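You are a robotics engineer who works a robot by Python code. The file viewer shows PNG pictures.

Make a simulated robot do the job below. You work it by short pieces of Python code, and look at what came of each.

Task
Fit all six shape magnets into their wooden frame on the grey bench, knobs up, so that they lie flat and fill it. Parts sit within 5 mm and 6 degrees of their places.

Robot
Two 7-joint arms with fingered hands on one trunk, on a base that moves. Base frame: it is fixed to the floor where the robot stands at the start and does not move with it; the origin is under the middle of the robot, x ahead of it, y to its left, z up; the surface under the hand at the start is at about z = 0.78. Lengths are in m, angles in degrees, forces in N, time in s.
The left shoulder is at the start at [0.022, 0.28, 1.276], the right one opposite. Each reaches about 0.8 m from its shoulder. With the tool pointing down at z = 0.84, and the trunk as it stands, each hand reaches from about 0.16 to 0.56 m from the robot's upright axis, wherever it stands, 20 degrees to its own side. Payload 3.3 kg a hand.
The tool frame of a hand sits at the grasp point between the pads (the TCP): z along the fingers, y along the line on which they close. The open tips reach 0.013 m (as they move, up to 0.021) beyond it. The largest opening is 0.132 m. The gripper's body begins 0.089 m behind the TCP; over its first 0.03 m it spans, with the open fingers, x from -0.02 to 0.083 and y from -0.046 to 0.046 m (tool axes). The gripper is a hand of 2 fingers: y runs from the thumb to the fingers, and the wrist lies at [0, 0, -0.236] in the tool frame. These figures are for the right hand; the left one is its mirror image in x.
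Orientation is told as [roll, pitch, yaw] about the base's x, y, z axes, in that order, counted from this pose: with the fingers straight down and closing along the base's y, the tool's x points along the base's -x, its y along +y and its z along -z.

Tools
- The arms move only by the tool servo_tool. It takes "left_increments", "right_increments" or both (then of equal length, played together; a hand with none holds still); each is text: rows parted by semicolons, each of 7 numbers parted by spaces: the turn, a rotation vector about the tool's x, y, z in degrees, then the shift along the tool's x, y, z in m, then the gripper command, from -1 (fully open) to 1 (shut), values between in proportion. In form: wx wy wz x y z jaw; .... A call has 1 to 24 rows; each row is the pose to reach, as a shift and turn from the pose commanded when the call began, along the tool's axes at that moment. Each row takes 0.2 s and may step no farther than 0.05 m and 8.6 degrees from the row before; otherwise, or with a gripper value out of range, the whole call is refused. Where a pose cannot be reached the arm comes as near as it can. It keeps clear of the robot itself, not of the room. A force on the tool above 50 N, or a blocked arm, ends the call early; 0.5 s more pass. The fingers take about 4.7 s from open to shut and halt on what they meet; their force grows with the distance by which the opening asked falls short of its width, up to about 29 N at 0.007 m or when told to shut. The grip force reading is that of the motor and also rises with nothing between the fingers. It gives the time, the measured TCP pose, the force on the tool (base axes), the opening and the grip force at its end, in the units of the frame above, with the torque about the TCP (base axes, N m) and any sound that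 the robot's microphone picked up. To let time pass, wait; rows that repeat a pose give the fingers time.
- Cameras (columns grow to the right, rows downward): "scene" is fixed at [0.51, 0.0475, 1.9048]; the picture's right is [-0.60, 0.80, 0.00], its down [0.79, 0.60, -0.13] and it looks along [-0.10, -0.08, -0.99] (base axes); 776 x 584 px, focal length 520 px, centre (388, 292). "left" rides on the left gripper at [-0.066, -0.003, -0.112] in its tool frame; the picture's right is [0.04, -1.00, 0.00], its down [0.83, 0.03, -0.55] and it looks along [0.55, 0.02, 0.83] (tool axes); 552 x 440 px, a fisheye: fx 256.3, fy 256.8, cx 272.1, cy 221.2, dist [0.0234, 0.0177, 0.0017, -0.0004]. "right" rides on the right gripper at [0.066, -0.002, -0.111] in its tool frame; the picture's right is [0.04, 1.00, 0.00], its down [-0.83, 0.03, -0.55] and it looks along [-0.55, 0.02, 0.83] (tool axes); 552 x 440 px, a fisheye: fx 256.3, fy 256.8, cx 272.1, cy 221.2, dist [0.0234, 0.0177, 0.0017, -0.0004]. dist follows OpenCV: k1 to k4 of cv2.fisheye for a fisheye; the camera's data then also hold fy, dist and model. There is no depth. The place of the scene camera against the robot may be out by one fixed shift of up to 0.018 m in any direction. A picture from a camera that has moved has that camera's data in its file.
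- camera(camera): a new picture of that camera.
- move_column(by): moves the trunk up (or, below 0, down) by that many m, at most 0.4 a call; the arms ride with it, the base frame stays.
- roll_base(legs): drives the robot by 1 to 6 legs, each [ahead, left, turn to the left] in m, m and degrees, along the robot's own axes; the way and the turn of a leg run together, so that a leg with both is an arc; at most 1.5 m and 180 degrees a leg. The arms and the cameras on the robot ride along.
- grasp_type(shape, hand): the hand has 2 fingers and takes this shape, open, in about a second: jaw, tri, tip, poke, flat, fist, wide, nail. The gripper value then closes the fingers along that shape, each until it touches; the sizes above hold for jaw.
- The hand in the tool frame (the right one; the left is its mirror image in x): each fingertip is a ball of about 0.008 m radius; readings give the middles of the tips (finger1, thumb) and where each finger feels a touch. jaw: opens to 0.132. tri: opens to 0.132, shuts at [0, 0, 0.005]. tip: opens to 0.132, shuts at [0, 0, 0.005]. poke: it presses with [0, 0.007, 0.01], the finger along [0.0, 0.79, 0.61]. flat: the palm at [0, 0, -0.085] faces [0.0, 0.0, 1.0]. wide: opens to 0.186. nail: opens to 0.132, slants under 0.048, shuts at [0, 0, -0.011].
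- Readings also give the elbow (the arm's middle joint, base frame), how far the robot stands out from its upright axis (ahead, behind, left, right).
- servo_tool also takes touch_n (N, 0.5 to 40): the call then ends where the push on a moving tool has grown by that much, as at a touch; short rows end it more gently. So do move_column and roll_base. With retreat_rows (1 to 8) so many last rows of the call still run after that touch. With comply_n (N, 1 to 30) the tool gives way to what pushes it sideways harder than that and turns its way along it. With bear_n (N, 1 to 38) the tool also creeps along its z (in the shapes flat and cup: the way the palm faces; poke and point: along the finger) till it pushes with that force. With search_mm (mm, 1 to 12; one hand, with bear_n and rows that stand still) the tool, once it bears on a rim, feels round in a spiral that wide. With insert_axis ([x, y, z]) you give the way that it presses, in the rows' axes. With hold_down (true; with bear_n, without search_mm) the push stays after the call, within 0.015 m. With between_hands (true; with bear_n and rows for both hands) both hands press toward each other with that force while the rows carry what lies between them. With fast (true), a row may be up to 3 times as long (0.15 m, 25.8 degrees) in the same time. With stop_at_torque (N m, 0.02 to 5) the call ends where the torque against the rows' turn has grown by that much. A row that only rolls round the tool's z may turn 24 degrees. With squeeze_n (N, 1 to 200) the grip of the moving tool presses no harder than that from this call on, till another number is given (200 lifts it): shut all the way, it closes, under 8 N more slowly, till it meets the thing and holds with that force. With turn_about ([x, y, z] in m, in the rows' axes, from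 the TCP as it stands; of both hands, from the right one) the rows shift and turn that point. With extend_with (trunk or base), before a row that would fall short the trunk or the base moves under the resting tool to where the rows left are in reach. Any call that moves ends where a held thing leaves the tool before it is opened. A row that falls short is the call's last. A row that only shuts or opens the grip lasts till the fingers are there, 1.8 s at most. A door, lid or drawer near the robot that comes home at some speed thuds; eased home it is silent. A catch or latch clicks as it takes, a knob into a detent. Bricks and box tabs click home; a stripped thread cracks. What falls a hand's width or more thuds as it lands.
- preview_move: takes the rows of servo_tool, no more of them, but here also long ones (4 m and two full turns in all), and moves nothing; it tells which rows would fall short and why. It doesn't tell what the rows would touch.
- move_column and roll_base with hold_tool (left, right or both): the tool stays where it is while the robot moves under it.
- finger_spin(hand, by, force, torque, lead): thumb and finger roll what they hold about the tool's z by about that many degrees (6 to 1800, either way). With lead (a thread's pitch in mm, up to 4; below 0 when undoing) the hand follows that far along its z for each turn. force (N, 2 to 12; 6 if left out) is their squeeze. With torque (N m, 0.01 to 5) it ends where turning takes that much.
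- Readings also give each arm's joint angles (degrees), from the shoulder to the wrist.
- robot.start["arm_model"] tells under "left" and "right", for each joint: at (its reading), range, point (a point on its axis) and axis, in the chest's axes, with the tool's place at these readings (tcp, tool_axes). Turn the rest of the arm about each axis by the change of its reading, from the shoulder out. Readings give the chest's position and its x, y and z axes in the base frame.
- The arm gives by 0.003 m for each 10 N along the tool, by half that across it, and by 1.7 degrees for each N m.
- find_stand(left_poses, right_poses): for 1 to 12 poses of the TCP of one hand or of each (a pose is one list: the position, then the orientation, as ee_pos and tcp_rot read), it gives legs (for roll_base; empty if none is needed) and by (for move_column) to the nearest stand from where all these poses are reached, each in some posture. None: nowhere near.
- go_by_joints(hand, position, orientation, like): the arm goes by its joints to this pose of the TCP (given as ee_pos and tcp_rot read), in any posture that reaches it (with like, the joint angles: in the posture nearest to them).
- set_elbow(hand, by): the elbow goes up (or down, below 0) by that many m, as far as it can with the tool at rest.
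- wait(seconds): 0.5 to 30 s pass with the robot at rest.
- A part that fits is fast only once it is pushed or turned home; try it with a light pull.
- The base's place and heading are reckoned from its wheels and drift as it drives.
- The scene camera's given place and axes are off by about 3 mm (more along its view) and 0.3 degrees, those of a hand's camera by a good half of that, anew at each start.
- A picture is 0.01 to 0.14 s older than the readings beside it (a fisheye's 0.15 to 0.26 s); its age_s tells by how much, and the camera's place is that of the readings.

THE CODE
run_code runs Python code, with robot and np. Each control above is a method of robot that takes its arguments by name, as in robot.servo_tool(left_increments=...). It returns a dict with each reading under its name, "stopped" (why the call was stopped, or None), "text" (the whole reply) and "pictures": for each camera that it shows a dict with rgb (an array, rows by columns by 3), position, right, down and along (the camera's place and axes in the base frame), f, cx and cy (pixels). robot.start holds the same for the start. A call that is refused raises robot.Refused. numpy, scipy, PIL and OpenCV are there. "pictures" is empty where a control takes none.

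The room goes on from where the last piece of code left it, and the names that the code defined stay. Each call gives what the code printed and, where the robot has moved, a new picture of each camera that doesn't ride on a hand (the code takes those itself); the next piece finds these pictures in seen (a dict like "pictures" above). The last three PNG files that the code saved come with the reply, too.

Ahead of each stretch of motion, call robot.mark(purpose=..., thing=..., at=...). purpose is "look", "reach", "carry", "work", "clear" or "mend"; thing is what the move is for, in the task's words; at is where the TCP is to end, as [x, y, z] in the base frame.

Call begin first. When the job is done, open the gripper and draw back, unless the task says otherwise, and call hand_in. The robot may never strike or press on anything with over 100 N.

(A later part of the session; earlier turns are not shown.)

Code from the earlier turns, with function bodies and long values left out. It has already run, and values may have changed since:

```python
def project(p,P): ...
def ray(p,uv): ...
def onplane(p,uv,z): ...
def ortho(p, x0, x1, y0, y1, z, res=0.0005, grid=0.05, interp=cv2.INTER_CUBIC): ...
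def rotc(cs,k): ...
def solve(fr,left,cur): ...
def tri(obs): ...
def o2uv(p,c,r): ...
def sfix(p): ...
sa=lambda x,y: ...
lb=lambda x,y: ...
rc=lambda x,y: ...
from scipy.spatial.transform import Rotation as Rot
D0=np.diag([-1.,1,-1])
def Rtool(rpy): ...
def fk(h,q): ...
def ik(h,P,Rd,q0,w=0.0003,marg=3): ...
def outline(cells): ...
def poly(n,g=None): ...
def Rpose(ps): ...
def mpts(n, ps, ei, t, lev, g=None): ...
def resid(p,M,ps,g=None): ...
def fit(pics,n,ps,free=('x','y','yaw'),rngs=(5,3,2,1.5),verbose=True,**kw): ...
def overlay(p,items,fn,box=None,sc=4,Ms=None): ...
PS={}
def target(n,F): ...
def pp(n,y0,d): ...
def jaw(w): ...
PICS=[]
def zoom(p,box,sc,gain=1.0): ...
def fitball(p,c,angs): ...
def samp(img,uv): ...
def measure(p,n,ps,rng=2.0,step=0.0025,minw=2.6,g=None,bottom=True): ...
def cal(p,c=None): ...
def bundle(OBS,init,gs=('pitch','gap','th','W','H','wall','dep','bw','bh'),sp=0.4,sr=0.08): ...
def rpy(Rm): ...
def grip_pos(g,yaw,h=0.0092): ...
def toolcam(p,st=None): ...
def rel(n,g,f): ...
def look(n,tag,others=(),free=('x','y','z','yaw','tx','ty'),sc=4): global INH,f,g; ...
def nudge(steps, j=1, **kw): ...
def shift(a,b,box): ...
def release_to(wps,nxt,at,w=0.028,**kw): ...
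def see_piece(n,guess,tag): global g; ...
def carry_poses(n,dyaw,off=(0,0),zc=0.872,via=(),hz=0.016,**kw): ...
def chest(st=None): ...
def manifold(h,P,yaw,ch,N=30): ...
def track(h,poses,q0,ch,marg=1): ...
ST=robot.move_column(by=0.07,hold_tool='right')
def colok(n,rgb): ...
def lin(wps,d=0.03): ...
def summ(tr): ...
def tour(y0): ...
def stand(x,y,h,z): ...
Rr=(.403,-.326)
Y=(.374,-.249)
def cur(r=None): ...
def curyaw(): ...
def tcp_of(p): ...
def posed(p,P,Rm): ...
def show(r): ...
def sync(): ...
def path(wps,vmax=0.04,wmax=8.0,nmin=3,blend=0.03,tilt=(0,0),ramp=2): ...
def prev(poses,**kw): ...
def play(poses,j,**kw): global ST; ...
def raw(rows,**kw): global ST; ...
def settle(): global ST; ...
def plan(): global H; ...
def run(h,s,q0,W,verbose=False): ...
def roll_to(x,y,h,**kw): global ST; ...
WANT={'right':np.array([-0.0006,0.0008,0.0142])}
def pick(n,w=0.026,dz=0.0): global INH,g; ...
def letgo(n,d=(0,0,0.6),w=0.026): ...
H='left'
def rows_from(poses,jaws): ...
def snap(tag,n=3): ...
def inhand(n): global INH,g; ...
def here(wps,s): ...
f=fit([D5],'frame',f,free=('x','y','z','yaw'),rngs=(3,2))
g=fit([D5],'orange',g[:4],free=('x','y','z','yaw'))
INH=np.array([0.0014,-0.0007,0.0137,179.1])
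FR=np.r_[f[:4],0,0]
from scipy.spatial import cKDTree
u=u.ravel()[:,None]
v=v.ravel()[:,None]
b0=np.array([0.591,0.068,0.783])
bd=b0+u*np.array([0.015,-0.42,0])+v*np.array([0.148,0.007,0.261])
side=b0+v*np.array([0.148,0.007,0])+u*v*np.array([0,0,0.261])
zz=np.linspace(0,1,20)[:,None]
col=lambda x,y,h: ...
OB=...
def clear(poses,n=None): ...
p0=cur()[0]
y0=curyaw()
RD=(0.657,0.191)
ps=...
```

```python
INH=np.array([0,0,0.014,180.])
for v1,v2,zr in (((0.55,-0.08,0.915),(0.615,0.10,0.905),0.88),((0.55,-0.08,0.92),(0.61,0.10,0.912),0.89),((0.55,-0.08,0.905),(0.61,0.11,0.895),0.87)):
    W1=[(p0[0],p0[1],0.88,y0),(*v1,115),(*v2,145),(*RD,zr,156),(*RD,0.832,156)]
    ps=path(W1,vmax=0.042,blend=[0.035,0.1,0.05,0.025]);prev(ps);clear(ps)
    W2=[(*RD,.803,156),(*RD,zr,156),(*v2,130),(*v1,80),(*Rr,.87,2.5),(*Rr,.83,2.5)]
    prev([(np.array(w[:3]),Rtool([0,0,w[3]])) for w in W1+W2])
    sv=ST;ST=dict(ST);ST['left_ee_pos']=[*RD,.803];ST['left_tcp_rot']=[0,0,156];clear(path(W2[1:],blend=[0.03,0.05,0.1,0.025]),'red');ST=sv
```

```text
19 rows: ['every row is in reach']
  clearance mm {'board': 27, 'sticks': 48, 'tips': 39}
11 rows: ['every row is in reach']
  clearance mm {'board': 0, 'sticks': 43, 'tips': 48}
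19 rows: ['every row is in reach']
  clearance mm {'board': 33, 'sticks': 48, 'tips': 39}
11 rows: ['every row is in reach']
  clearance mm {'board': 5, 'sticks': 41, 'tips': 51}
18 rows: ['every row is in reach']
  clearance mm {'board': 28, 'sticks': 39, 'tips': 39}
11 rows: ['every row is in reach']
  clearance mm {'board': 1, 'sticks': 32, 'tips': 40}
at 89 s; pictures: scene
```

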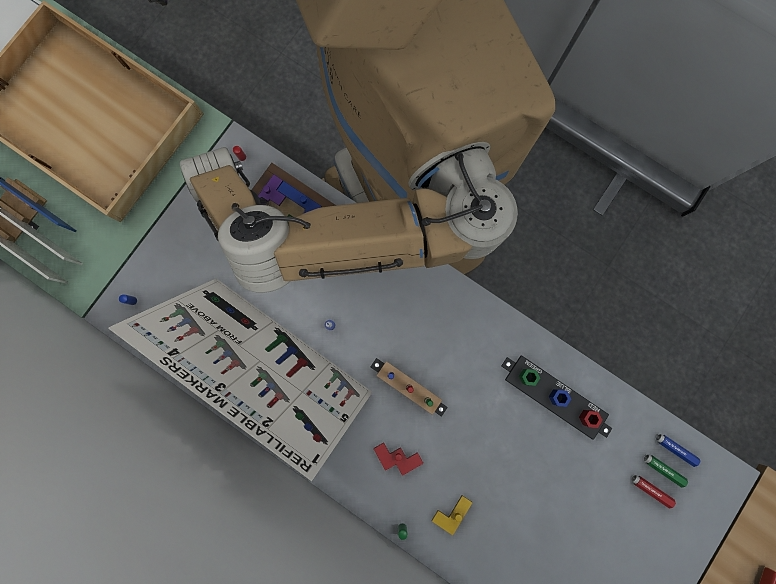

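```python
W1=[(p0[0],p0[1],0.88,y0),(0.545,-0.08,0.92,115),(0.606,0.105,0.912,145),(*RD,0.89,156),(*RD,0.832,156)]
ps=path(W1,vmax=0.042,blend=[0.03,0.1,0.05,0.025]);clear(ps)
robot.mark(purpose='reach',thing='red shape magnet',at=[*RD,0.804])
play(ps,jaw(0.026));settle()
E1=see_piece('red',[*RD,0.788,-24],'red hover')
```

```text
clearance mm {'board': 38, 'sticks': 43, 'tips': 39}
19 rows: ['every row is in reach']
t 93.5 stopped None | pos [0.6619, 0.1872, 0.8347] rot [0.0, 0.2, 155.7] F [-0.2, 1.6, -0.5] w 0.0256 gf 0.1
  q [106.6, 80.5, -130.2, 86.0, -65.1, 4.1, 9.4] tips [[0.0004, 0.0204, 0.006], [-0.0001, -0.022, 0.0056]] touch None chest [0.1408, -0.1981, 1.2225]
  mean force [0.31, -0.04, 0.04]
red pose [0.6593 0.1915 0.7873] [-24.31   0.     0.  ] {} N 72 px 0.24 sd [0.14 0.06 0.24 0.14]
  in tool [-0.0026 -0.0025  0.0479] -179.78
at 94 s; pictures: scene, a.png, b.png
```

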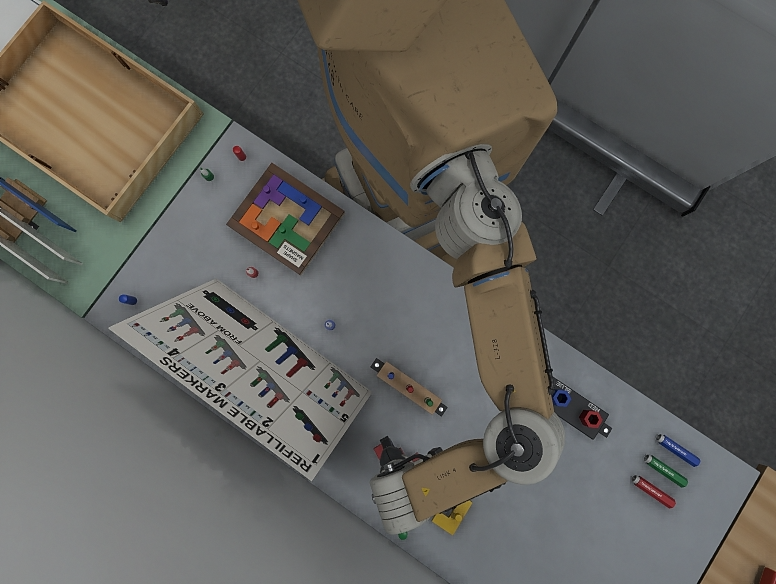

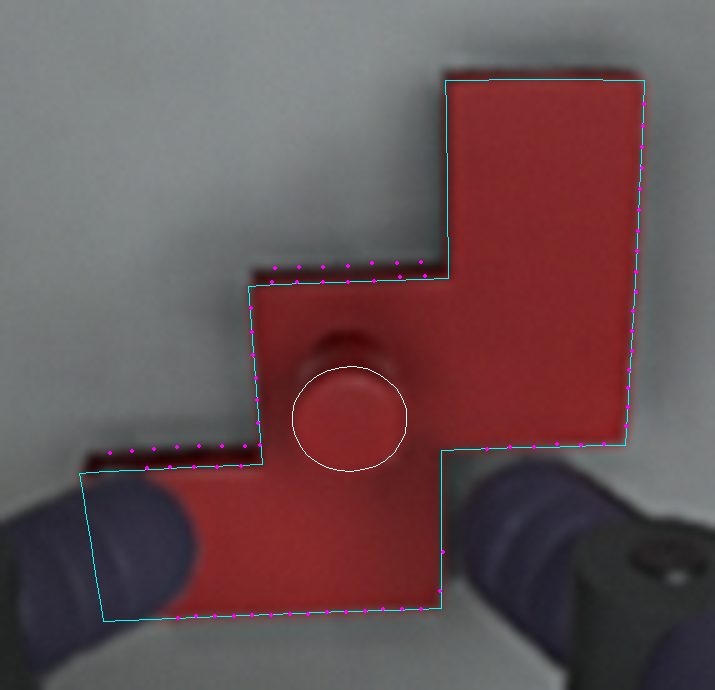

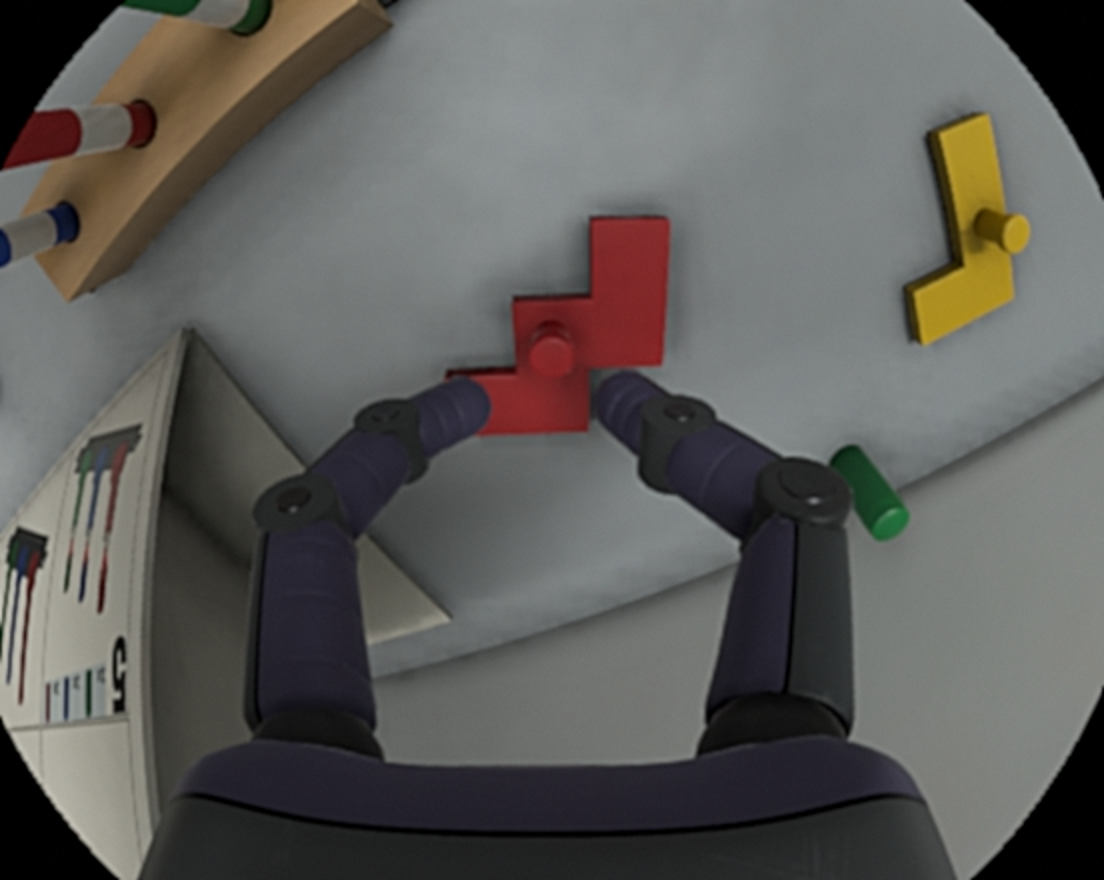

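```python
WANT['left']=np.array([0.0002,-0.0003,0.0150])
PS['yellow']=fit([E1],'yellow',[0.681,0.358,g[2],4])
def pick(n,w=0.026):
    global g,INH
    P,Rm=tcp_of(PICS[-1]);it=Rm.T@(g[:3]-P);d=it-WANT[H];j=jaw(w)
    robot.mark(purpose='reach',thing=n+' shape magnet',at=[float(v) for v in P+Rm@d])
    rows=[[0,0,0,d[0]*a,d[1]*a,d[2]*b,j] for a,b in((.6,.2),(1,.5),(1,.8),(1,1))]
    P0,R0_=cur();assert prev([(P0+R0_@np.array(r[3:6]),R0_) for r in rows])
    raw(rows,touch_n=5);settle()
    p=snap(n+' around');g=fit([p],n,g,free=('x','y','z','yaw'));P,Rm=tcp_of(p);e=Rm.T@(g[:3]-P)-WANT[H];print('  off',(e*1e3).round(1))
    if abs(e).max()>0.005:
        overlay(p,[(n,g)],'a.png',sc=5,Ms=fit.Ms);raise Exception('check')
    e=np.where(abs(e)>[0.0013,0.0018,0.001],e*0.7,0)
    raw(([[0,0,0,*e,j]] if e.any() else [])+[[0,0,0,*e,1]],squeeze_n=12);sync();inhand(n)
pick('red')
p0=cur()[0];y0=curyaw()
def carry2(n,dyaw,off,zc,via,hz=0.0125,**kw):
    T=target(n,FR);p0=cur()[0];y0=curyaw()
    y1=T[3]-INH[3];y1+=360*round((y0+dyaw-y1)/360)
    q=T[:3]+Rpose(FR)@np.array([off[0]*1e-3,off[1]*1e-3,0])-Rtool([0,0,y1])@INH[:3];carry2.at=[float(v) for v in q]
    return path([(p0[0],p0[1],zc,y0)]+list(via)+[(q[0],q[1],0.875,y1),(q[0],q[1],q[2]+hz,y1)],**kw)
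for x2,z2,zc in ((0.585,0.92,0.89),(0.59,0.912,0.88),(0.585,0.912,0.88),(0.592,0.905,0.87)):
    ps=carry2('red',-153,(0,0),zc,[(x2,0.11,z2,135),(0.53,-0.06,0.925,95)],hz=0.03,vmax=0.042,wmax=8.4,blend=[0.03,0.04,0.08,0.015],ramp=1)
    print(x2,z2,zc,len(ps));clear(ps,'red');prev(ps[:24])
```

```text
yellow pose [0.6824 0.3598 0.7873] [3.5 0.  0. ] {} N 116 px 0.53 sd [0.18 0.15 0.38]
4 rows: ['every row is in reach']
t 96.2 stopped stopped in row 4 (left hand): the force on the tool changed by as much as was asked; the commanded pose now lies on the row's line, as far along as the tool got | pos [0.6573, 0.192, 0.8018] rot [-0.1, 0.2, 155.7] F [-0.2, -0.2, 0.9] w 0.0261 gf 0.0
  q [94.3, 79.1, -124.7, 82.8, -58.5, 4.2, 8.7] tips [[0.0004, 0.0204, 0.006], [-0.0004, -0.0212, 0.0039]] touch [None, [-0.0018, -0.0243, 0.0138]] chest [0.1406, -0.1981, 1.2226]
   ["stopped in row 4 (left hand): the force on the tool changed by as much as was asked; the commanded pose now lies on the row's line, as far along as the tool got"]
  mean force [-0.19, -0.09, 1.25]
red pose [0.66   0.1907 0.7877] [-24.17   0.     0.  ] {} N 73 px 0.18 sd [0.05 0.03 0.08 0.05]
  off [ 0.7  1.4 -0.6]
t 98.4 stopped None | pos [0.6569, 0.192, 0.8016] rot [0.0, 0.2, 155.7] F [-0.8, -1.1, 1.1] w 0.0091 gf 5.4
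  q [94.3, 79.1, -124.7, 82.9, -58.4, 4.3, 8.7] tips [[-0.0002, 0.0152, 0.0051], [0.0, -0.0088, 0.0035]] touch [[0.0009, 0.0095, 0.0059], [0.0, -0.0048, 0.006]] chest [0.1406, -0.1982, 1.2226]
red pose [0.6586 0.1881 0.7878] [-24.28   0.     0.  ] {} N 64 px 0.16 sd [0.07 0.03 0.1  0.07]
  INH [   0.001     0.0039    0.014  -179.8043]
0.585 0.92 0.89 22
  clearance mm {'board': 27, 'sticks': 20, 'tips': 54}
22 rows: ['every row is in reach']
0.59 0.912 0.88 22
  clearance mm {'board': 22, 'sticks': 19, 'tips': 54}
22 rows: ['every row is in reach']
0.585 0.912 0.88 22
  clearance mm {'board': 23, 'sticks': 16, 'tips': 54}
22 rows: ['every row is in reach']
0.592 0.905 0.87 22
  clearance mm {'board': 19, 'sticks': 18, 'tips': 53}
22 rows: ['every row is in reach']
at 98 s; pictures: scene, a.png
```

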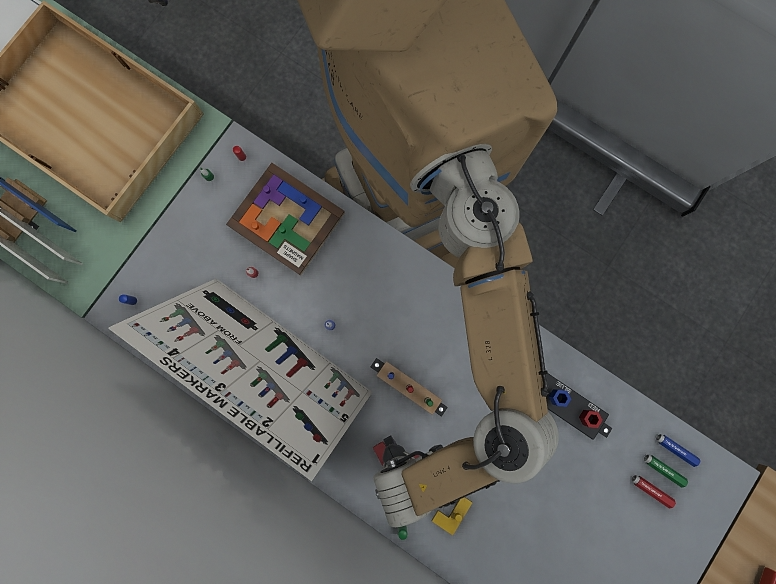

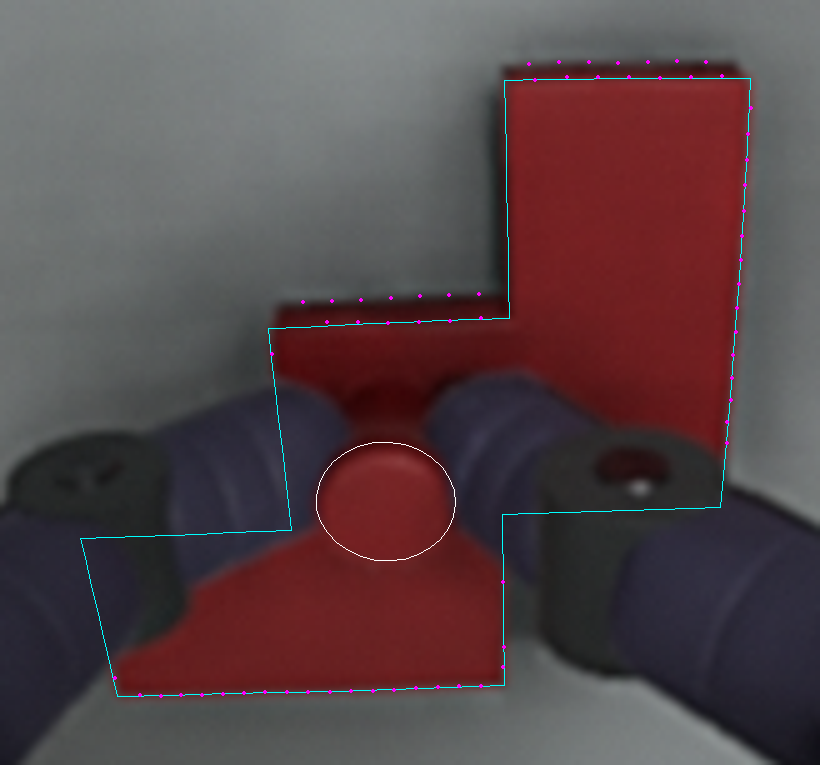

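```python
for x2,z2,zc in ((0.587,0.93,0.905),(0.587,0.926,0.90),(0.586,0.92,0.89)):
    ps=carry2('red',-153,(0,0),zc,[(x2,0.11,z2,135),(0.53,-0.06,0.93,95)],hz=0.034,vmax=0.042,wmax=8.4,blend=[0.03,0.04,0.08,0.015],ramp=2)
    print(x2,z2,zc,len(ps));clear(ps,'red')
    if prev(ps):break
robot.mark(purpose='carry',thing='red shape magnet',at=carry2.at)
play(ps,1,squeeze_n=12);settle()
OTH=['green','purple','blue','orange']
E4=look('red','red high',others=OTH)
g2=fit([E4],'red',np.r_[g[:4],f[4:]],free=('x','y','z','yaw'));rel('red',g2,f)
```

```text
0.587 0.93 0.905 24
  clearance mm {'board': 29, 'sticks': 27, 'tips': 57}
24 rows: ['left hand would fall short: row 5, 6 (row 5: joint 3, 5 at its end (1 is at the shoulder); short by 0.019 m and 4.0 degrees; another posture of the arm reaches the last pose; with extend_with the robot looks for a place from which the rows are in reach)']
0.587 0.926 0.9 24
  clearance mm {'board': 28, 'sticks': 26, 'tips': 57}
24 rows: ['left hand would fall short: row 5 (row 5: joint 3, 5 at its end (1 is at the shoulder); short by 0.01 m and 2.0 degrees; another posture of the arm reaches the last pose; with extend_with the robot looks for a place from which the rows are in reach)']
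0.586 0.92 0.89 23
  clearance mm {'board': 26, 'sticks': 22, 'tips': 57}
23 rows: ['every row is in reach']
23 rows: ['every row is in reach']
t 104.6 stopped None | pos [0.4029, -0.3269, 0.8455] rot [0.1, -0.2, 2.3] F [-0.5, -0.1, -1.0] w 0.0071 gf 5.1
  q [101.3, -13.8, -120.2, 94.5, -56.9, 7.2, -41.5] tips [[-0.0002, 0.0152, 0.0051], [0.0, -0.0093, 0.005]] touch [[0.0009, 0.0087, 0.0048], [0.0005, -0.0046, 0.0045]] chest [0.1393, -0.2, 1.2218]
  mean force [0.11, -0.03, -0.27]
frame pose [ 0.4023 -0.3091  0.8002] [ 2.45 -0.17 -0.31] {} N 384 px 0.21 sd [0.02 0.06 0.03 0.02 0.06 0.03]
red pose [ 0.4029 -0.3228  0.8295] [-177.78    0.06   -0.51] {} N 66 px 0.24 sd [0.11 0.11 0.32 0.16 0.45 0.32]
  in tool [0.0011 0.0032 0.0144] -180.12
  red off its place (frame axes, mm): [ 0.17 -0.91 29.33] yaw -0.23 tilt [ 0.23 -0.2 ]
green pose [ 0.4281 -0.2945  0.8003] [-87.55  -0.17  -0.31] {} N 41 px 0.15 sd [0.05 0.03 0.06]
  green off its place (frame axes, mm): [0.59 0.61 0.09] yaw -0.00 tilt [0. 0.]
purple pose [ 0.3783 -0.3751  0.8003] [92.37 -0.17 -0.31] {} N 22 px 0.11 sd [0.05 0.03 0.1 ]
  purple off its place (frame axes, mm): [-0.99 -0.47  0.07] yaw -0.08 tilt [0. 0.]
blue pose [ 0.3489 -0.299   0.7999] [92.55 -0.17 -0.31] {} N 21 px 0.3 sd [0.12 0.19 0.18]
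  blue off its place (frame axes, mm): [-1.31 -0.53 -0.31] yaw 0.09 tilt [0. 0.]
orange pose [ 0.4561 -0.3457  0.8006] [-87.85  -0.17  -0.31] {} N 61 px 0.29 sd [0.1  0.06 0.18]
  orange off its place (frame axes, mm): [ 0.54 -0.21  0.39] yaw -0.30 tilt [0. 0.]
red pose [ 0.4029 -0.3228  0.8294] [-177.77   -0.17   -0.31] {} N 66 px 0.26 sd [0.09 0.06 0.19 0.1 ]
  red off its place (frame axes, mm): [ 0.13 -0.92 29.2 ] yaw -0.22 tilt [0. 0.]
at 105 s; pictures: scene, a.png
```

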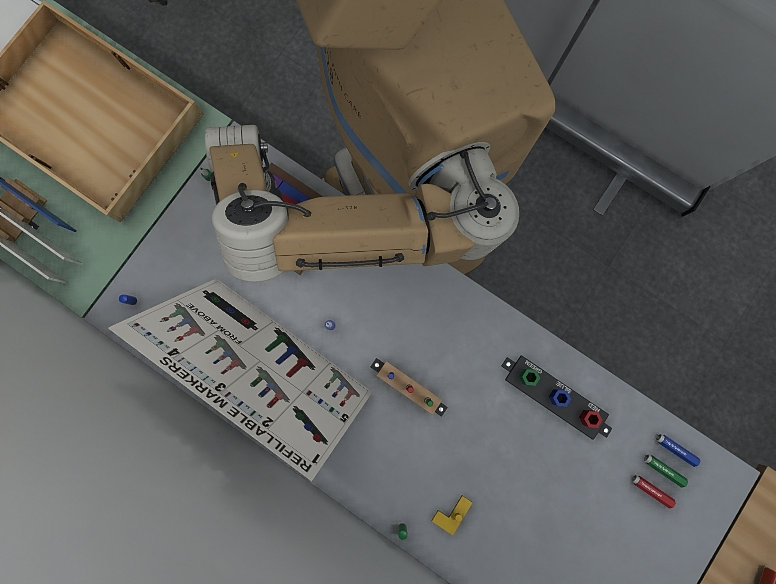

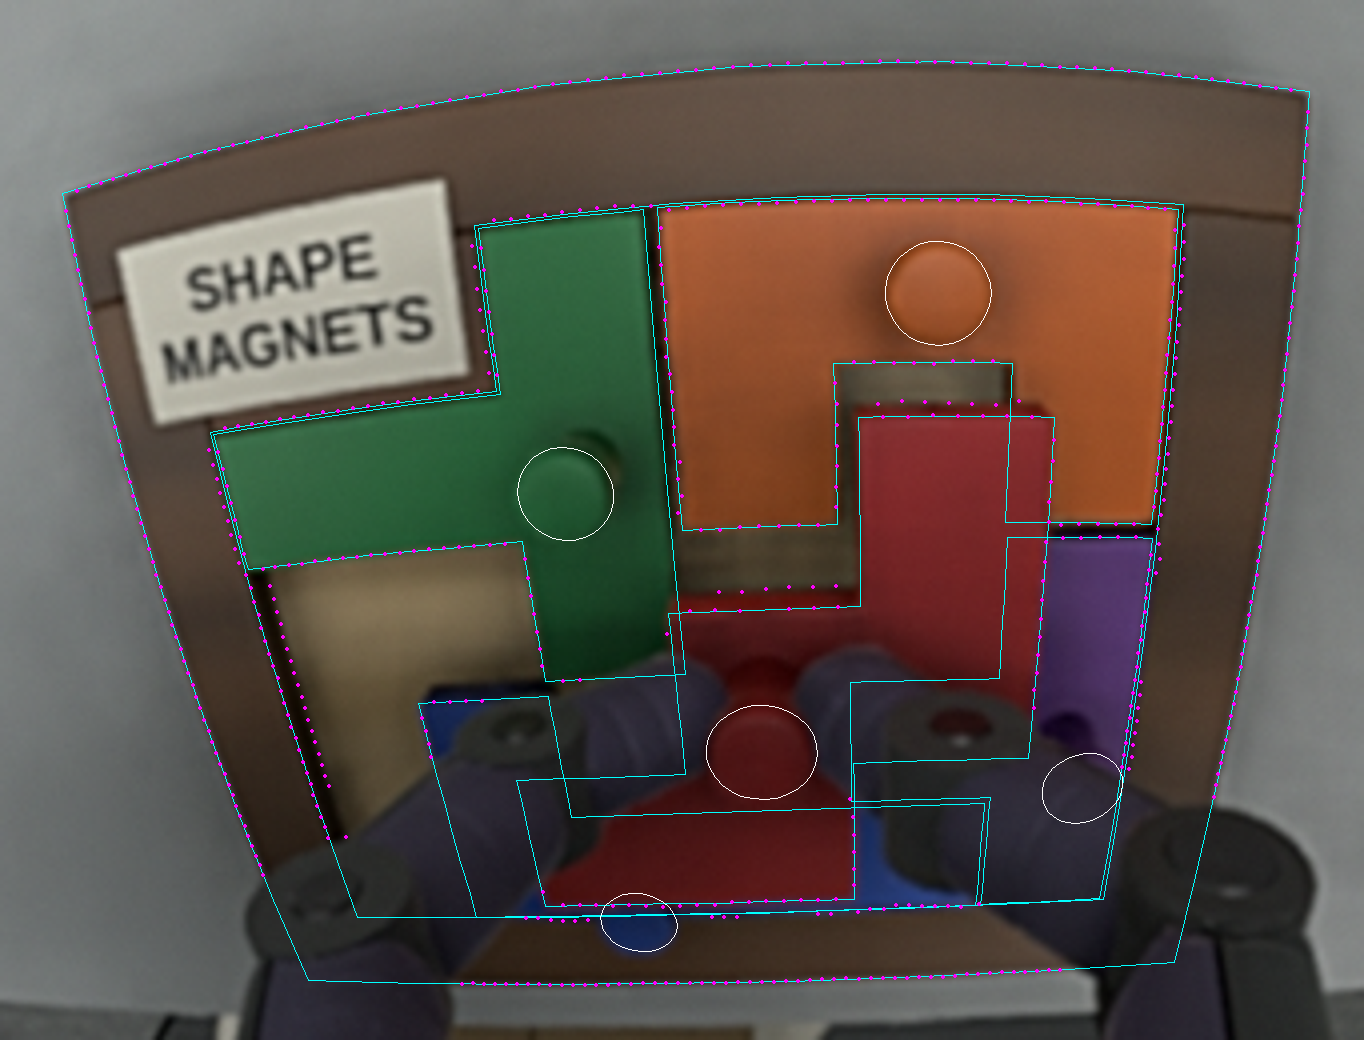

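```python
FR=np.r_[f[:4],0,0];INH=np.array([0.0011,0.0032,0.0144,-180.1])
nudge([(-0.4,0.6,-5,0.2),(-0.4,0.6,-12,0.2),(-0.4,0.6,-17,0.2),(-0.4,0.6,-20,0.2)],touch_n=4)
settle()
E5=look('red','red over',others=OTH)
g2=fit([E5],'red',np.r_[g[:4],f[4:]],free=('x','y','z','yaw'));rel('red',g2,f)
```

```text
t 106.5 stopped None | pos [0.4024, -0.3241, 0.8256] rot [0.1, -0.1, 2.3] F [-0.2, 0.0, -0.5] w 0.0071 gf 5.2
  q [97.1, -13.7, -120.3, 92.7, -58.1, 4.2, -43.2] tips [[-0.0002, 0.0152, 0.0051], [0.0, -0.0093, 0.005]] touch [[0.0008, 0.0091, 0.0055], [0.0015, -0.0053, 0.0055]] chest [0.1393, -0.1999, 1.2219]
  mean force [-0.09, -0.24, -0.19]
frame pose [ 0.4024 -0.3088  0.7997] [ 2.48 -0.33 -0.37] {} N 363 px 0.17 sd [0.02 0.05 0.02 0.01 0.04 0.02]
red pose [ 0.4008 -0.3215  0.8097] [-177.84    1.55    0.34] {} N 62 px 0.24 sd [0.09 0.11 0.27 0.15 0.46 0.27]
  in tool [0.0014 0.0027 0.0148] -180.23
  red off its place (frame axes, mm): [-2.05  0.17 10.06] yaw -0.32 tilt [1.89 0.7 ]
green pose [ 0.428  -0.2943  0.7997] [-87.59  -0.33  -0.37] {} N 52 px 0.32 sd [0.14 0.07 0.16]
  green off its place (frame axes, mm): [0.48 0.49 0.08] yaw -0.08 tilt [0. 0.]
purple pose [ 0.3785 -0.3749  0.7999] [92.21 -0.33 -0.37] {} N 26 px 0.05 sd [0.01 0.02 0.05]
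  purple off its place (frame axes, mm): [-0.93 -0.54  0.24] yaw -0.28 tilt [0. 0.]
blue pose [ 0.3488 -0.2989  0.7993] [92.73 -0.33 -0.37] {} N 42 px 0.23 sd [0.06 0.12 0.1 ]
  blue off its place (frame axes, mm): [-1.46 -0.68 -0.39] yaw 0.25 tilt [0. 0.]
orange pose [ 0.4561 -0.3456  0.8002] [-87.55  -0.33  -0.37] {} N 97 px 0.35 sd [0.04 0.1  0.1 ]
  orange off its place (frame axes, mm): [ 0.46 -0.37  0.55] yaw -0.04 tilt [0. 0.]
red pose [ 0.4011 -0.3211  0.8108] [-177.28   -0.33   -0.37] {} N 63 px 0.39 sd [0.14 0.12 0.27 0.19]
  red off its place (frame axes, mm): [-1.74  0.63 11.12] yaw 0.23 tilt [0. 0.]
at 107 s; pictures: scene, a.png
```

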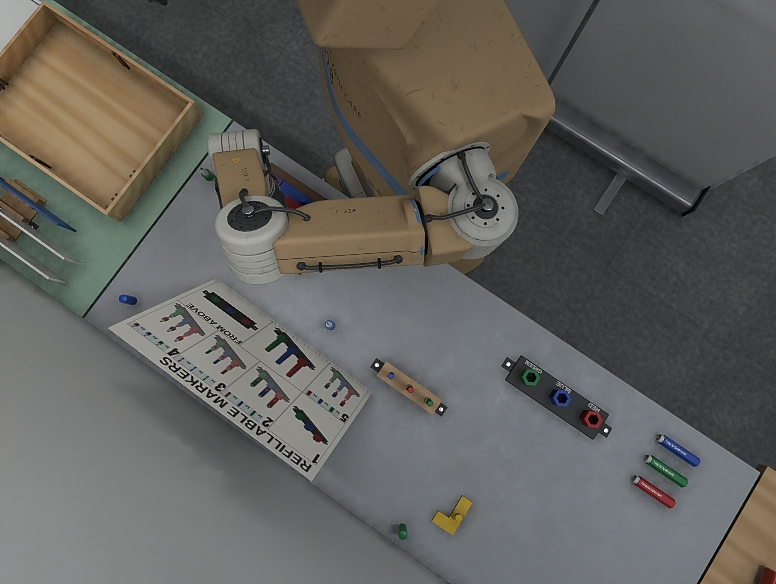

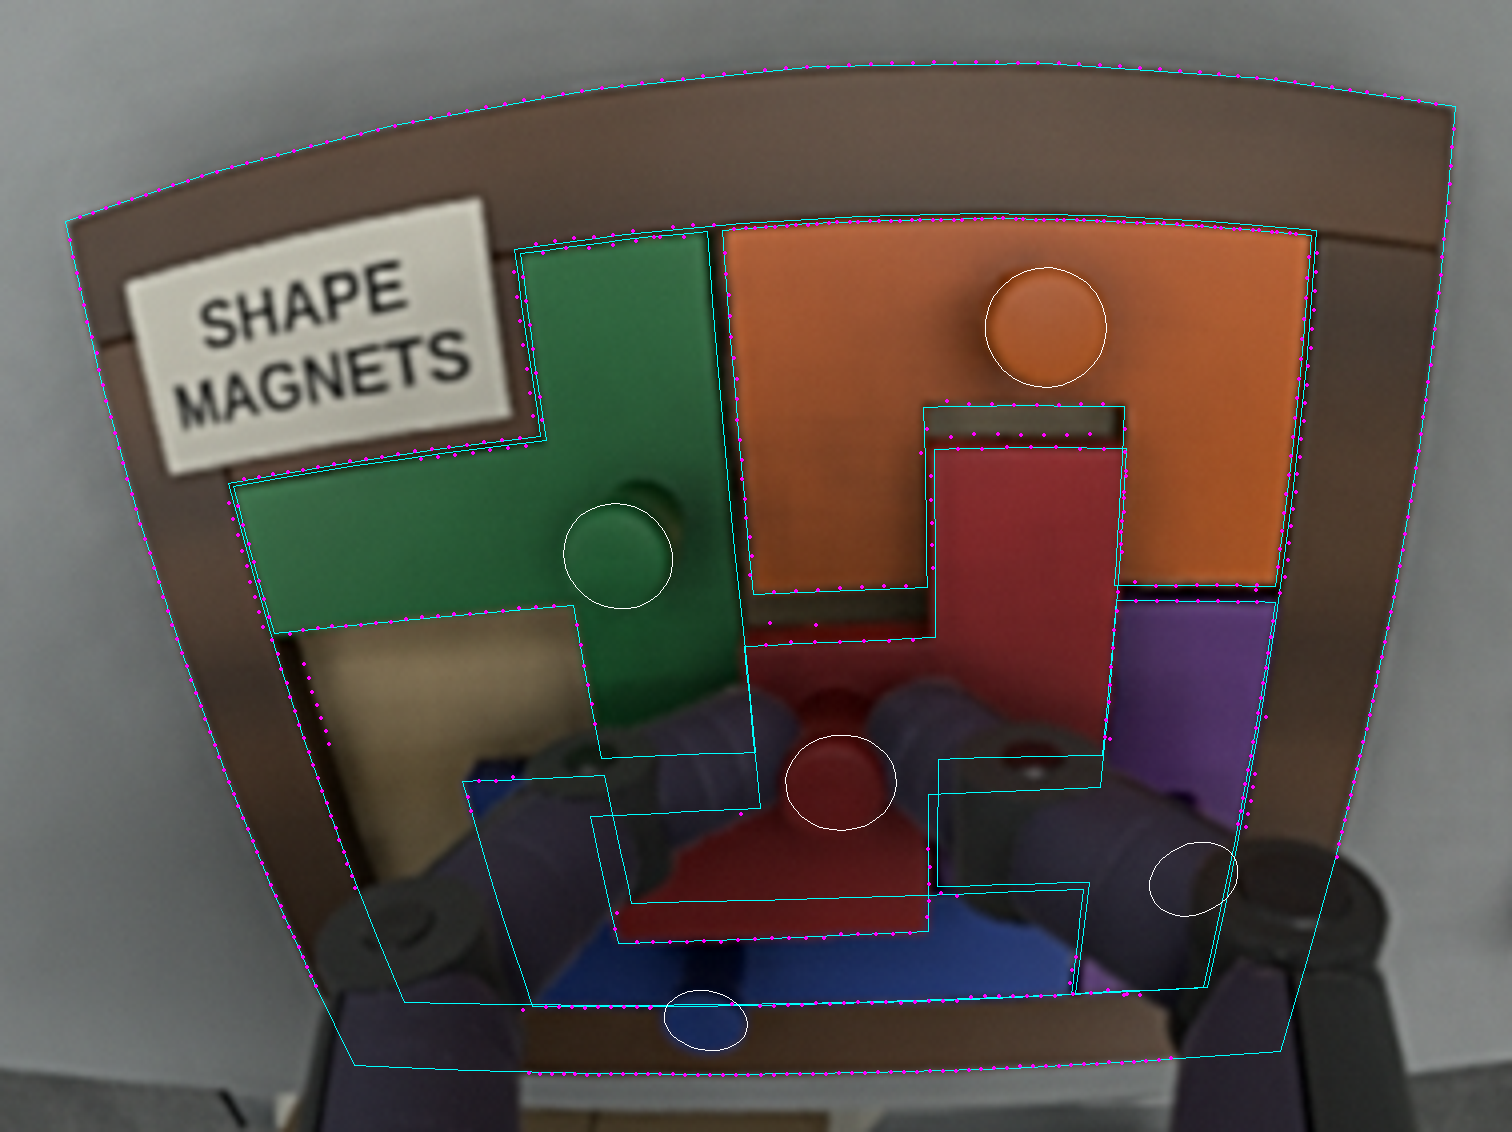

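```python
nudge([(1.3,-0.65,-1,0.1),(1.3,-0.65,-4,0.1),(1.3,-0.65,-7,0.1),(1.3,-0.65,-10.2,0.1)],touch_n=4)
settle()
E6=look('red','red in',others=OTH)
```

```text
t 108.1 stopped None | pos [0.4034, -0.3238, 0.8158] rot [0.1, -0.1, 2.8] F [-0.3, -0.6, -0.5] w 0.0071 gf 5.5
  q [95.6, -14.0, -121.5, 91.2, -57.5, 3.6, -43.8] tips [[-0.0002, 0.0152, 0.0051], [0.0, -0.0093, 0.005]] touch [[0.0015, 0.0086, 0.0047], [0.001, -0.0049, 0.0049]] chest [0.1393, -0.2, 1.2218]
  mean force [0.13, 0.1, -0.12]
frame pose [ 0.4006 -0.3074  0.7992] [ 2.47 -0.23 -0.26] {} N 356 px 0.16 sd [0.01 0.04 0.02 0.01 0.03 0.02]
red pose [ 0.4006 -0.3195  0.7996] [-177.54    0.67    1.82] {} N 65 px 0.27 sd [0.12 0.11 0.31 0.18 0.49 0.32]
  in tool [0.0012 0.0028 0.0143] -180.35
  red off its place (frame axes, mm): [-0.55  0.87  0.5 ] yaw -0.01 tilt [0.89 2.08]
green pose [ 0.4259 -0.293   0.7992] [-87.51  -0.23  -0.26] {} N 54 px 0.18 sd [0.05 0.03 0.07]
  green off its place (frame axes, mm): [0.11 0.49 0.06] yaw 0.03 tilt [0. 0.]
purple pose [ 0.3768 -0.3739  0.7993] [92.62 -0.23 -0.26] {} N 37 px 0.3 sd [0.09 0.1  0.19]
  purple off its place (frame axes, mm): [-0.88 -0.83  0.16] yaw 0.16 tilt [0. 0.]
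blue pose [ 0.3472 -0.2968  0.7989] [93.2  -0.23 -0.26] {} N 72 px 0.32 sd [0.08 0.13 0.16]
  blue off its place (frame axes, mm): [-1.33  0.07 -0.27] yaw 0.74 tilt [0. 0.]
orange pose [ 0.4542 -0.3433  0.7995] [-87.88  -0.23  -0.26] {} N 70 px 0.19 sd [0.03 0.03 0.06]
  orange off its place (frame axes, mm): [0.38 0.53 0.38] yaw -0.34 tilt [0. 0.]
at 109 s; pictures: scene, a.png
```

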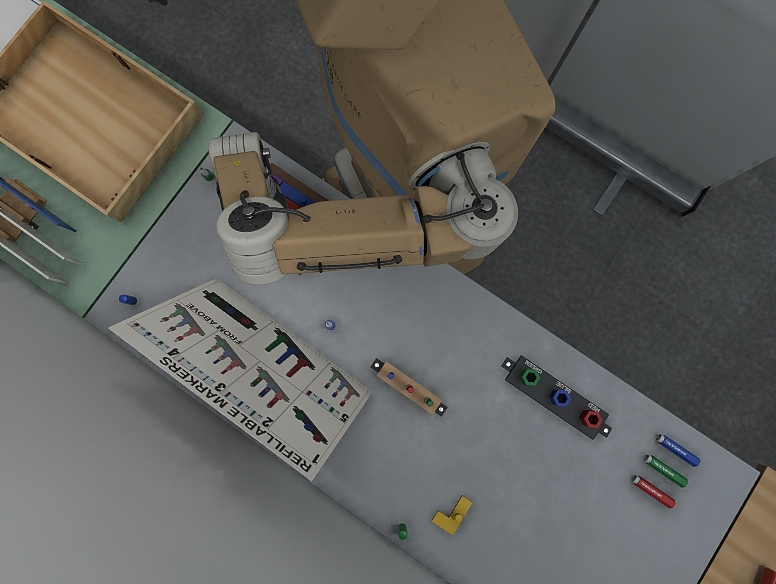

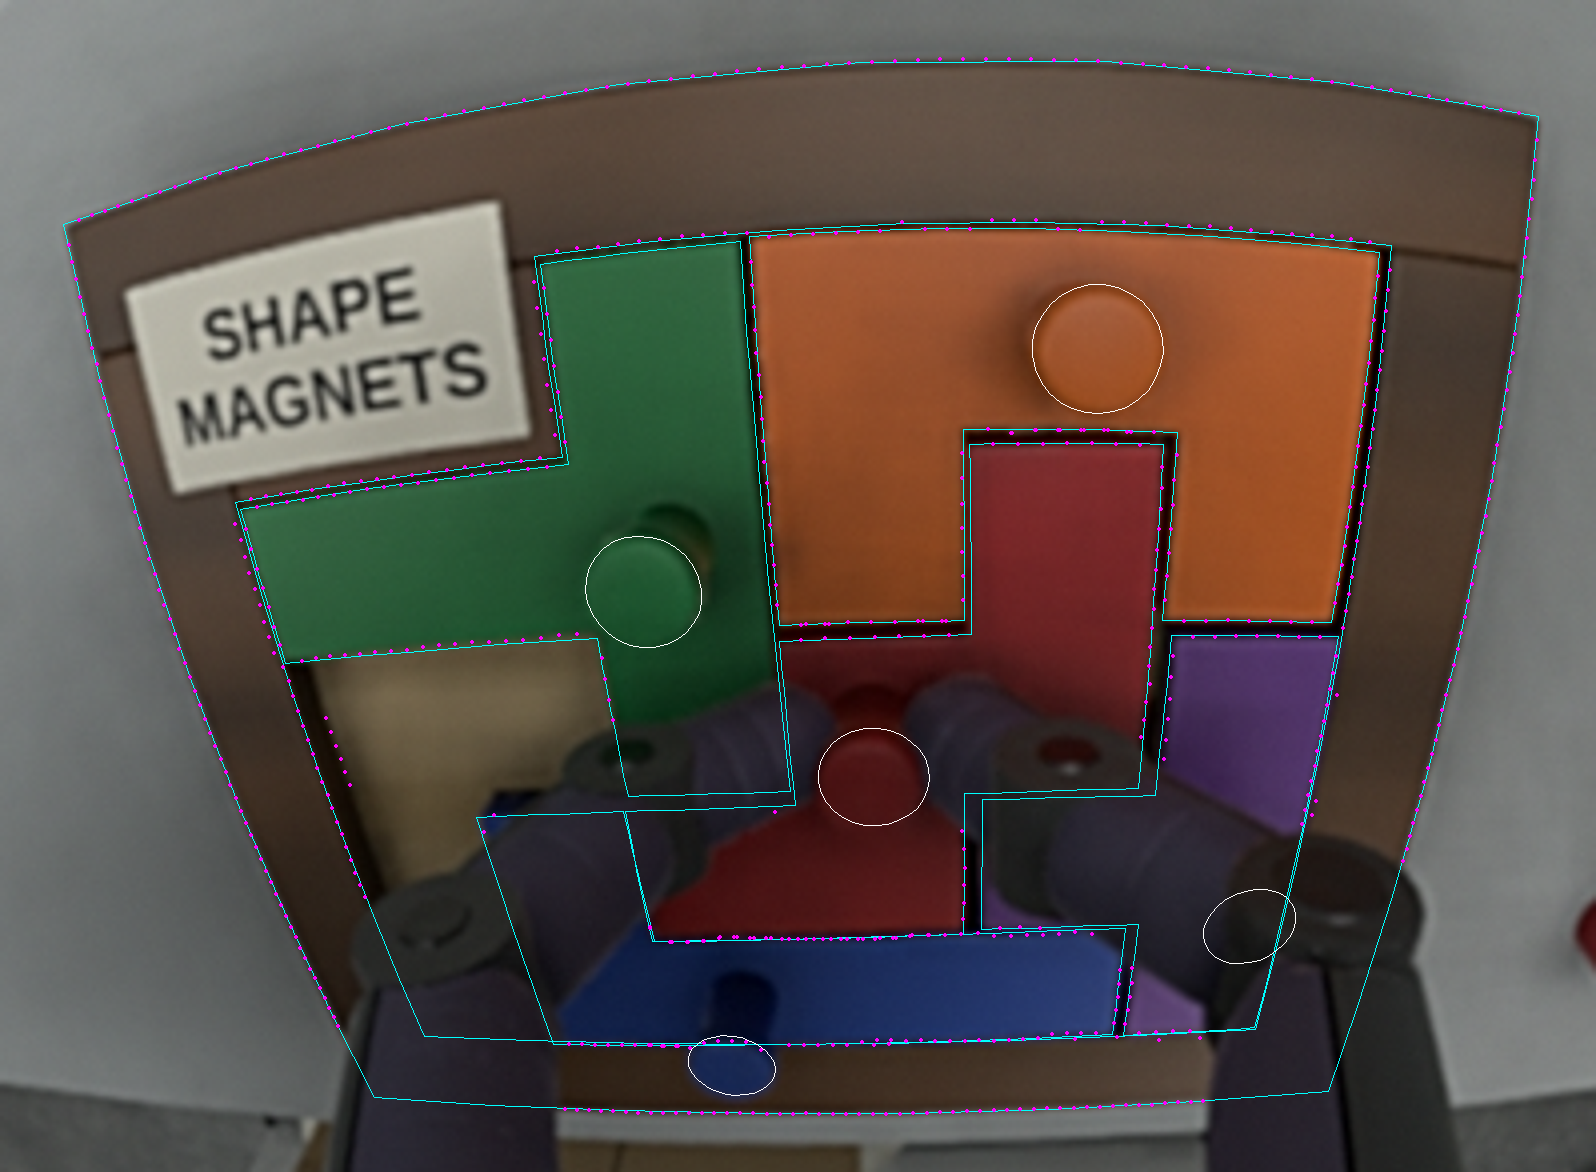

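```python
letgo('red',(0.2,-0.8,0),w=0.025)
OTH=['green','purple','blue','orange','red']
E7=look(None,'red released',others=OTH);FR=np.r_[f[:4],0,0]
rel('red',fit([E7],'red',target('red',f),free=('x','y','z','yaw','tx','ty'),rngs=(3,2,1.5),bottom=False),f)
p0=cur()[0];y0=curyaw();YL=(0.680,0.361)
for yy in (94,):
  for z3 in (0.885,0.87):
    W1=[(p0[0],p0[1],0.88,y0),(0.545,-0.08,0.92,35),(0.603,0.105,0.912,65),(0.655,0.22,z3,80),(*YL,0.86,yy),(*YL,0.834,yy)]
    ps=path(W1,vmax=0.044,blend=[0.03,0.1,0.05,0.05,0.02]);prev(ps);clear(ps)
    W2=[(*YL,.803,yy),(*YL,.86,yy),(0.655,0.22,z3,yy),(0.586,0.11,0.92,yy),(0.53,-0.06,0.93,yy),(*Y,.87,yy),(*Y,.815,yy)]
    prev([(np.array(w[:3]),Rtool([0,0,w[3]])) for w in W1+W2])
```

```text
t 109.9 stopped None | pos [0.4057, -0.3255, 0.8159] rot [0.1, -0.1, 2.8] F [0.2, 0.0, 0.5] w 0.0254 gf 0.0
  q [95.6, -14.1, -121.4, 90.8, -57.5, 3.9, -44.0] tips [[-0.0005, 0.0217, 0.0047], [-0.0003, -0.0208, 0.0049]] touch None chest [0.1393, -0.2, 1.2218]
frame pose [ 0.4014 -0.3089  0.8004] [ 2.49 -0.34 -0.3 ] {} N 353 px 0.17 sd [0.01 0.04 0.02 0.01 0.03 0.02]
green pose [ 0.4268 -0.2944  0.8004] [-87.37  -0.34  -0.3 ] {} N 57 px 0.24 sd [0.08 0.04 0.1 ]
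  green off its place (frame axes, mm): [0.19 0.49 0.05] yaw 0.14 tilt [0. 0.]
purple pose [ 0.3775 -0.3753  0.8007] [92.69 -0.34 -0.3 ] {} N 47 px 0.32 sd [0.08 0.08 0.15]
  purple off its place (frame axes, mm): [-0.9  -0.79  0.27] yaw 0.20 tilt [0. 0.]
blue pose [ 0.3483 -0.2981  0.8001] [93.01 -0.34 -0.3 ] {} N 77 px 0.33 sd [0.09 0.12 0.16]
  blue off its place (frame axes, mm): [-0.93  0.2  -0.33] yaw 0.52 tilt [0. 0.]
orange pose [ 0.4551 -0.3448  0.8009] [-87.79  -0.34  -0.3 ] {} N 70 px 0.24 sd [0.05 0.04 0.09]
  orange off its place (frame axes, mm): [0.54 0.51 0.5 ] yaw -0.29 tilt [0. 0.]
red pose [ 0.4024 -0.3222  0.8005] [-177.41   -0.34   -0.3 ] {} N 61 px 0.22 sd [0.04 0.06 0.1 ]
  red off its place (frame axes, mm): [ 0.45 -0.36  0.08] yaw 0.10 tilt [0. 0.]
red pose [ 0.4027 -0.3223  0.801 ] [-177.75    0.61   -0.56] {} N 61 px 0.11 sd [0.04 0.03 0.11 0.06 0.15 0.11]
  red off its place (frame axes, mm): [ 0.7  -0.5   0.55] yaw -0.24 tilt [ 0.95 -0.27]
21 rows: ['every row is in reach']
  clearance mm {'board': 14, 'sticks': 31, 'tips': 59}
13 rows: ['left hand would fall short: row 10 (row 10: joint 3, 5 at its end (1 is at the shoulder); short by 0.044 m and 0.0 degrees; another posture of the arm reaches the last pose; with extend_with the robot looks for a place from which the rows are in reach)']
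21 rows: ['every row is in reach']
  clearance mm {'board': 13, 'sticks': 31, 'tips': 54}
13 rows: ['every row is in reach']
at 110 s; pictures: scene, a.png
```

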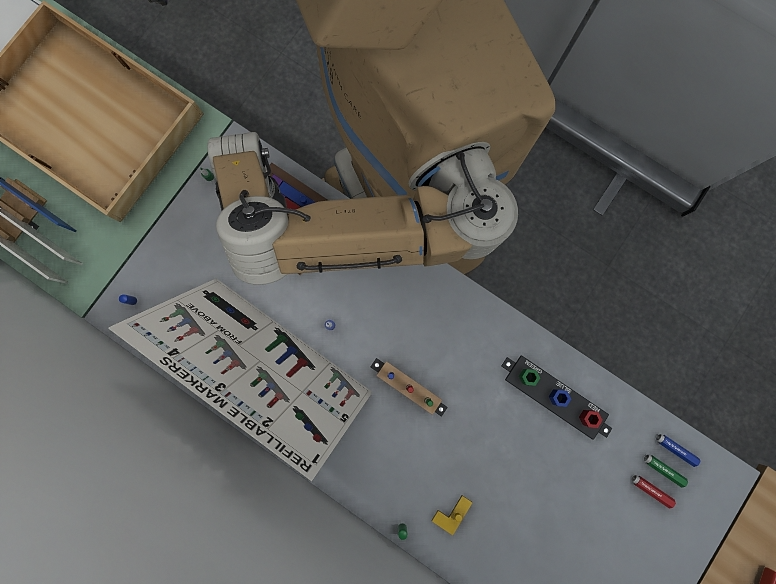

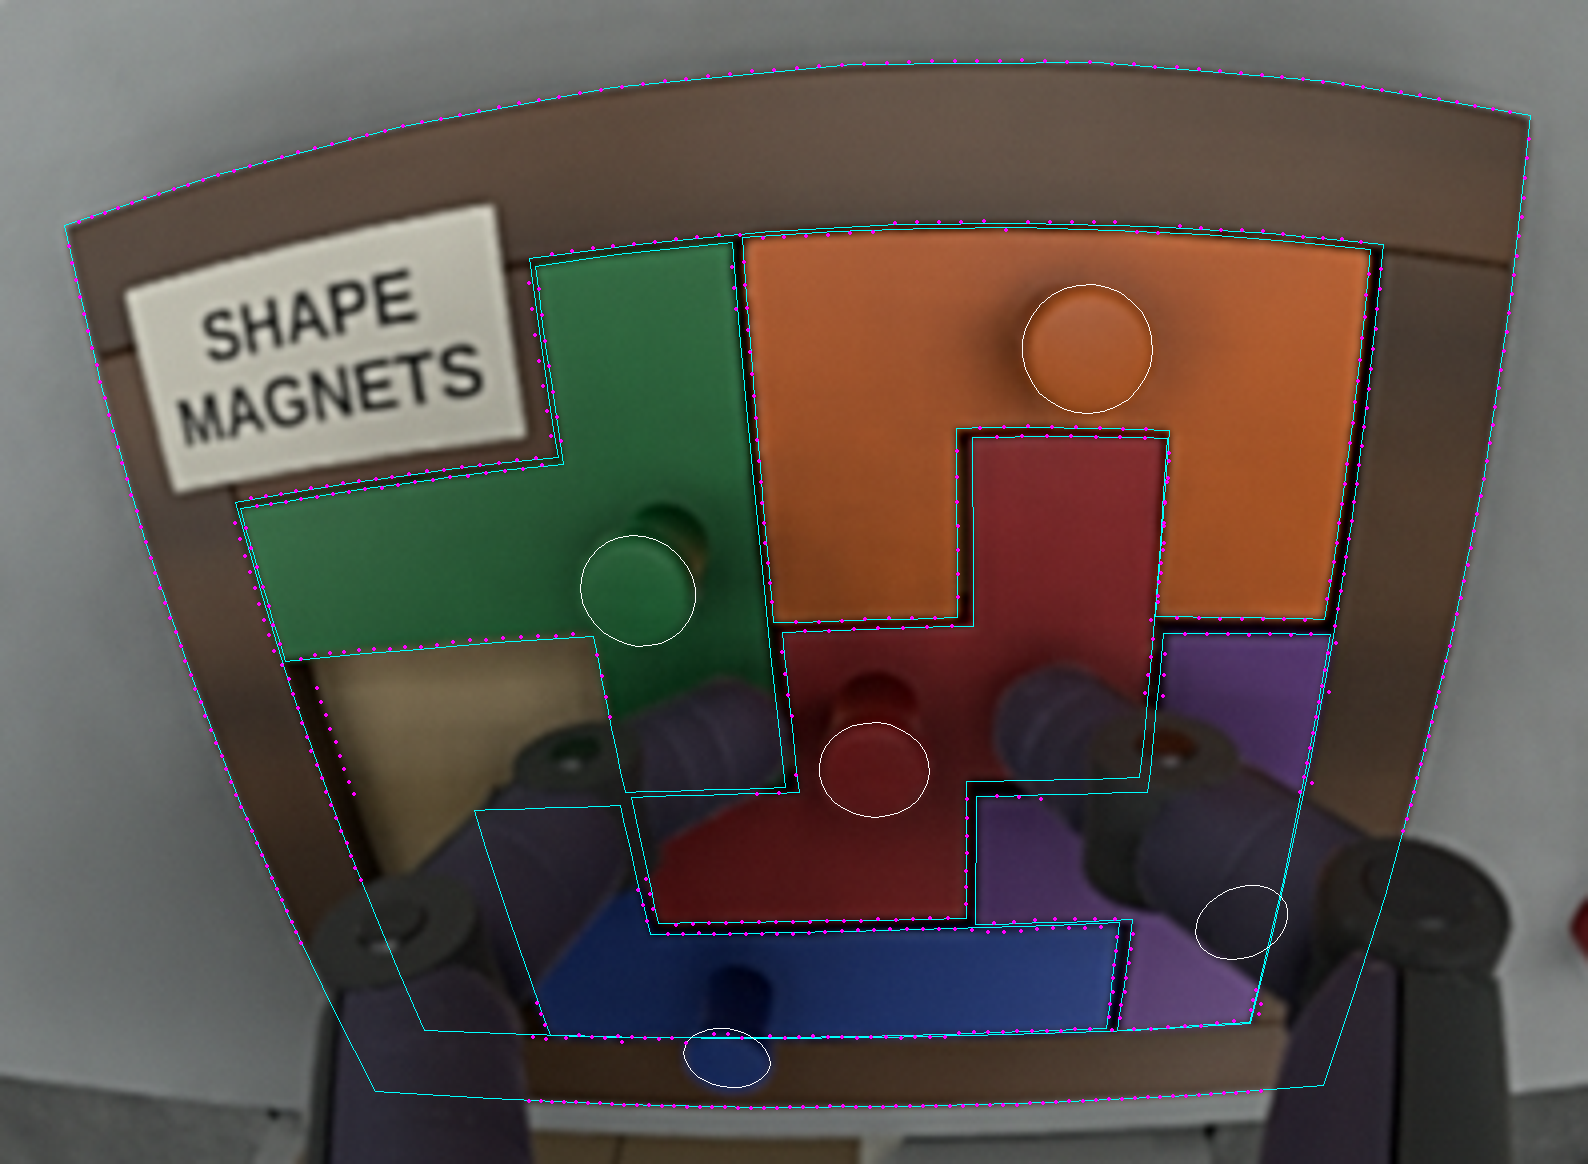

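```python
yy=94;INH=np.array([0,0,0.0145,-90.5])
for v2,v3 in (((0.586,0.10,0.92),(0.657,0.20,0.87)),((0.586,0.10,0.915),(0.657,0.20,0.87)),((0.58,0.09,0.92),(0.66,0.19,0.87))):
    W1=[(p0[0],p0[1],0.88,y0),(0.53,-0.07,0.925,25),(*v2,45),(*v3,62),(*YL,0.86,yy),(*YL,0.834,yy)]
    ps=path(W1,vmax=0.044,blend=[0.03,0.1,0.04,0.05,0.02]);prev(ps);clear(ps)
    W2=[(*YL,.803,yy),(*YL,.85,yy),(*v3,yy),(*v2,yy),(0.53,-0.06,0.93,yy),(*Y,.87,yy),(*Y,.845,yy)]
    prev([(np.array(w[:3]),Rtool([0,0,w[3]])) for w in W1+W2])
    sv=ST;ST=dict(ST);ST['left_ee_pos']=[*YL,.803];ST['left_tcp_rot']=[0,0,yy];clear(path(W2[1:],blend=[0.025,0.05,0.04,0.1,0.02]),'yellow');ST=sv
```

```text
22 rows: ['every row is in reach']
  clearance mm {'board': 22, 'sticks': 28, 'tips': 52}
13 rows: ['every row is in reach']
  clearance mm {'board': 13, 'sticks': 13, 'tips': 41}
22 rows: ['every row is in reach']
  clearance mm {'board': 20, 'sticks': 25, 'tips': 52}
13 rows: ['every row is in reach']
  clearance mm {'board': 11, 'sticks': 9, 'tips': 41}
22 rows: ['every row is in reach']
  clearance mm {'board': 17, 'sticks': 26, 'tips': 50}
13 rows: ['every row is in reach']
  clearance mm {'board': 9, 'sticks': 12, 'tips': 40}
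at 110 s; pictures: scene
```

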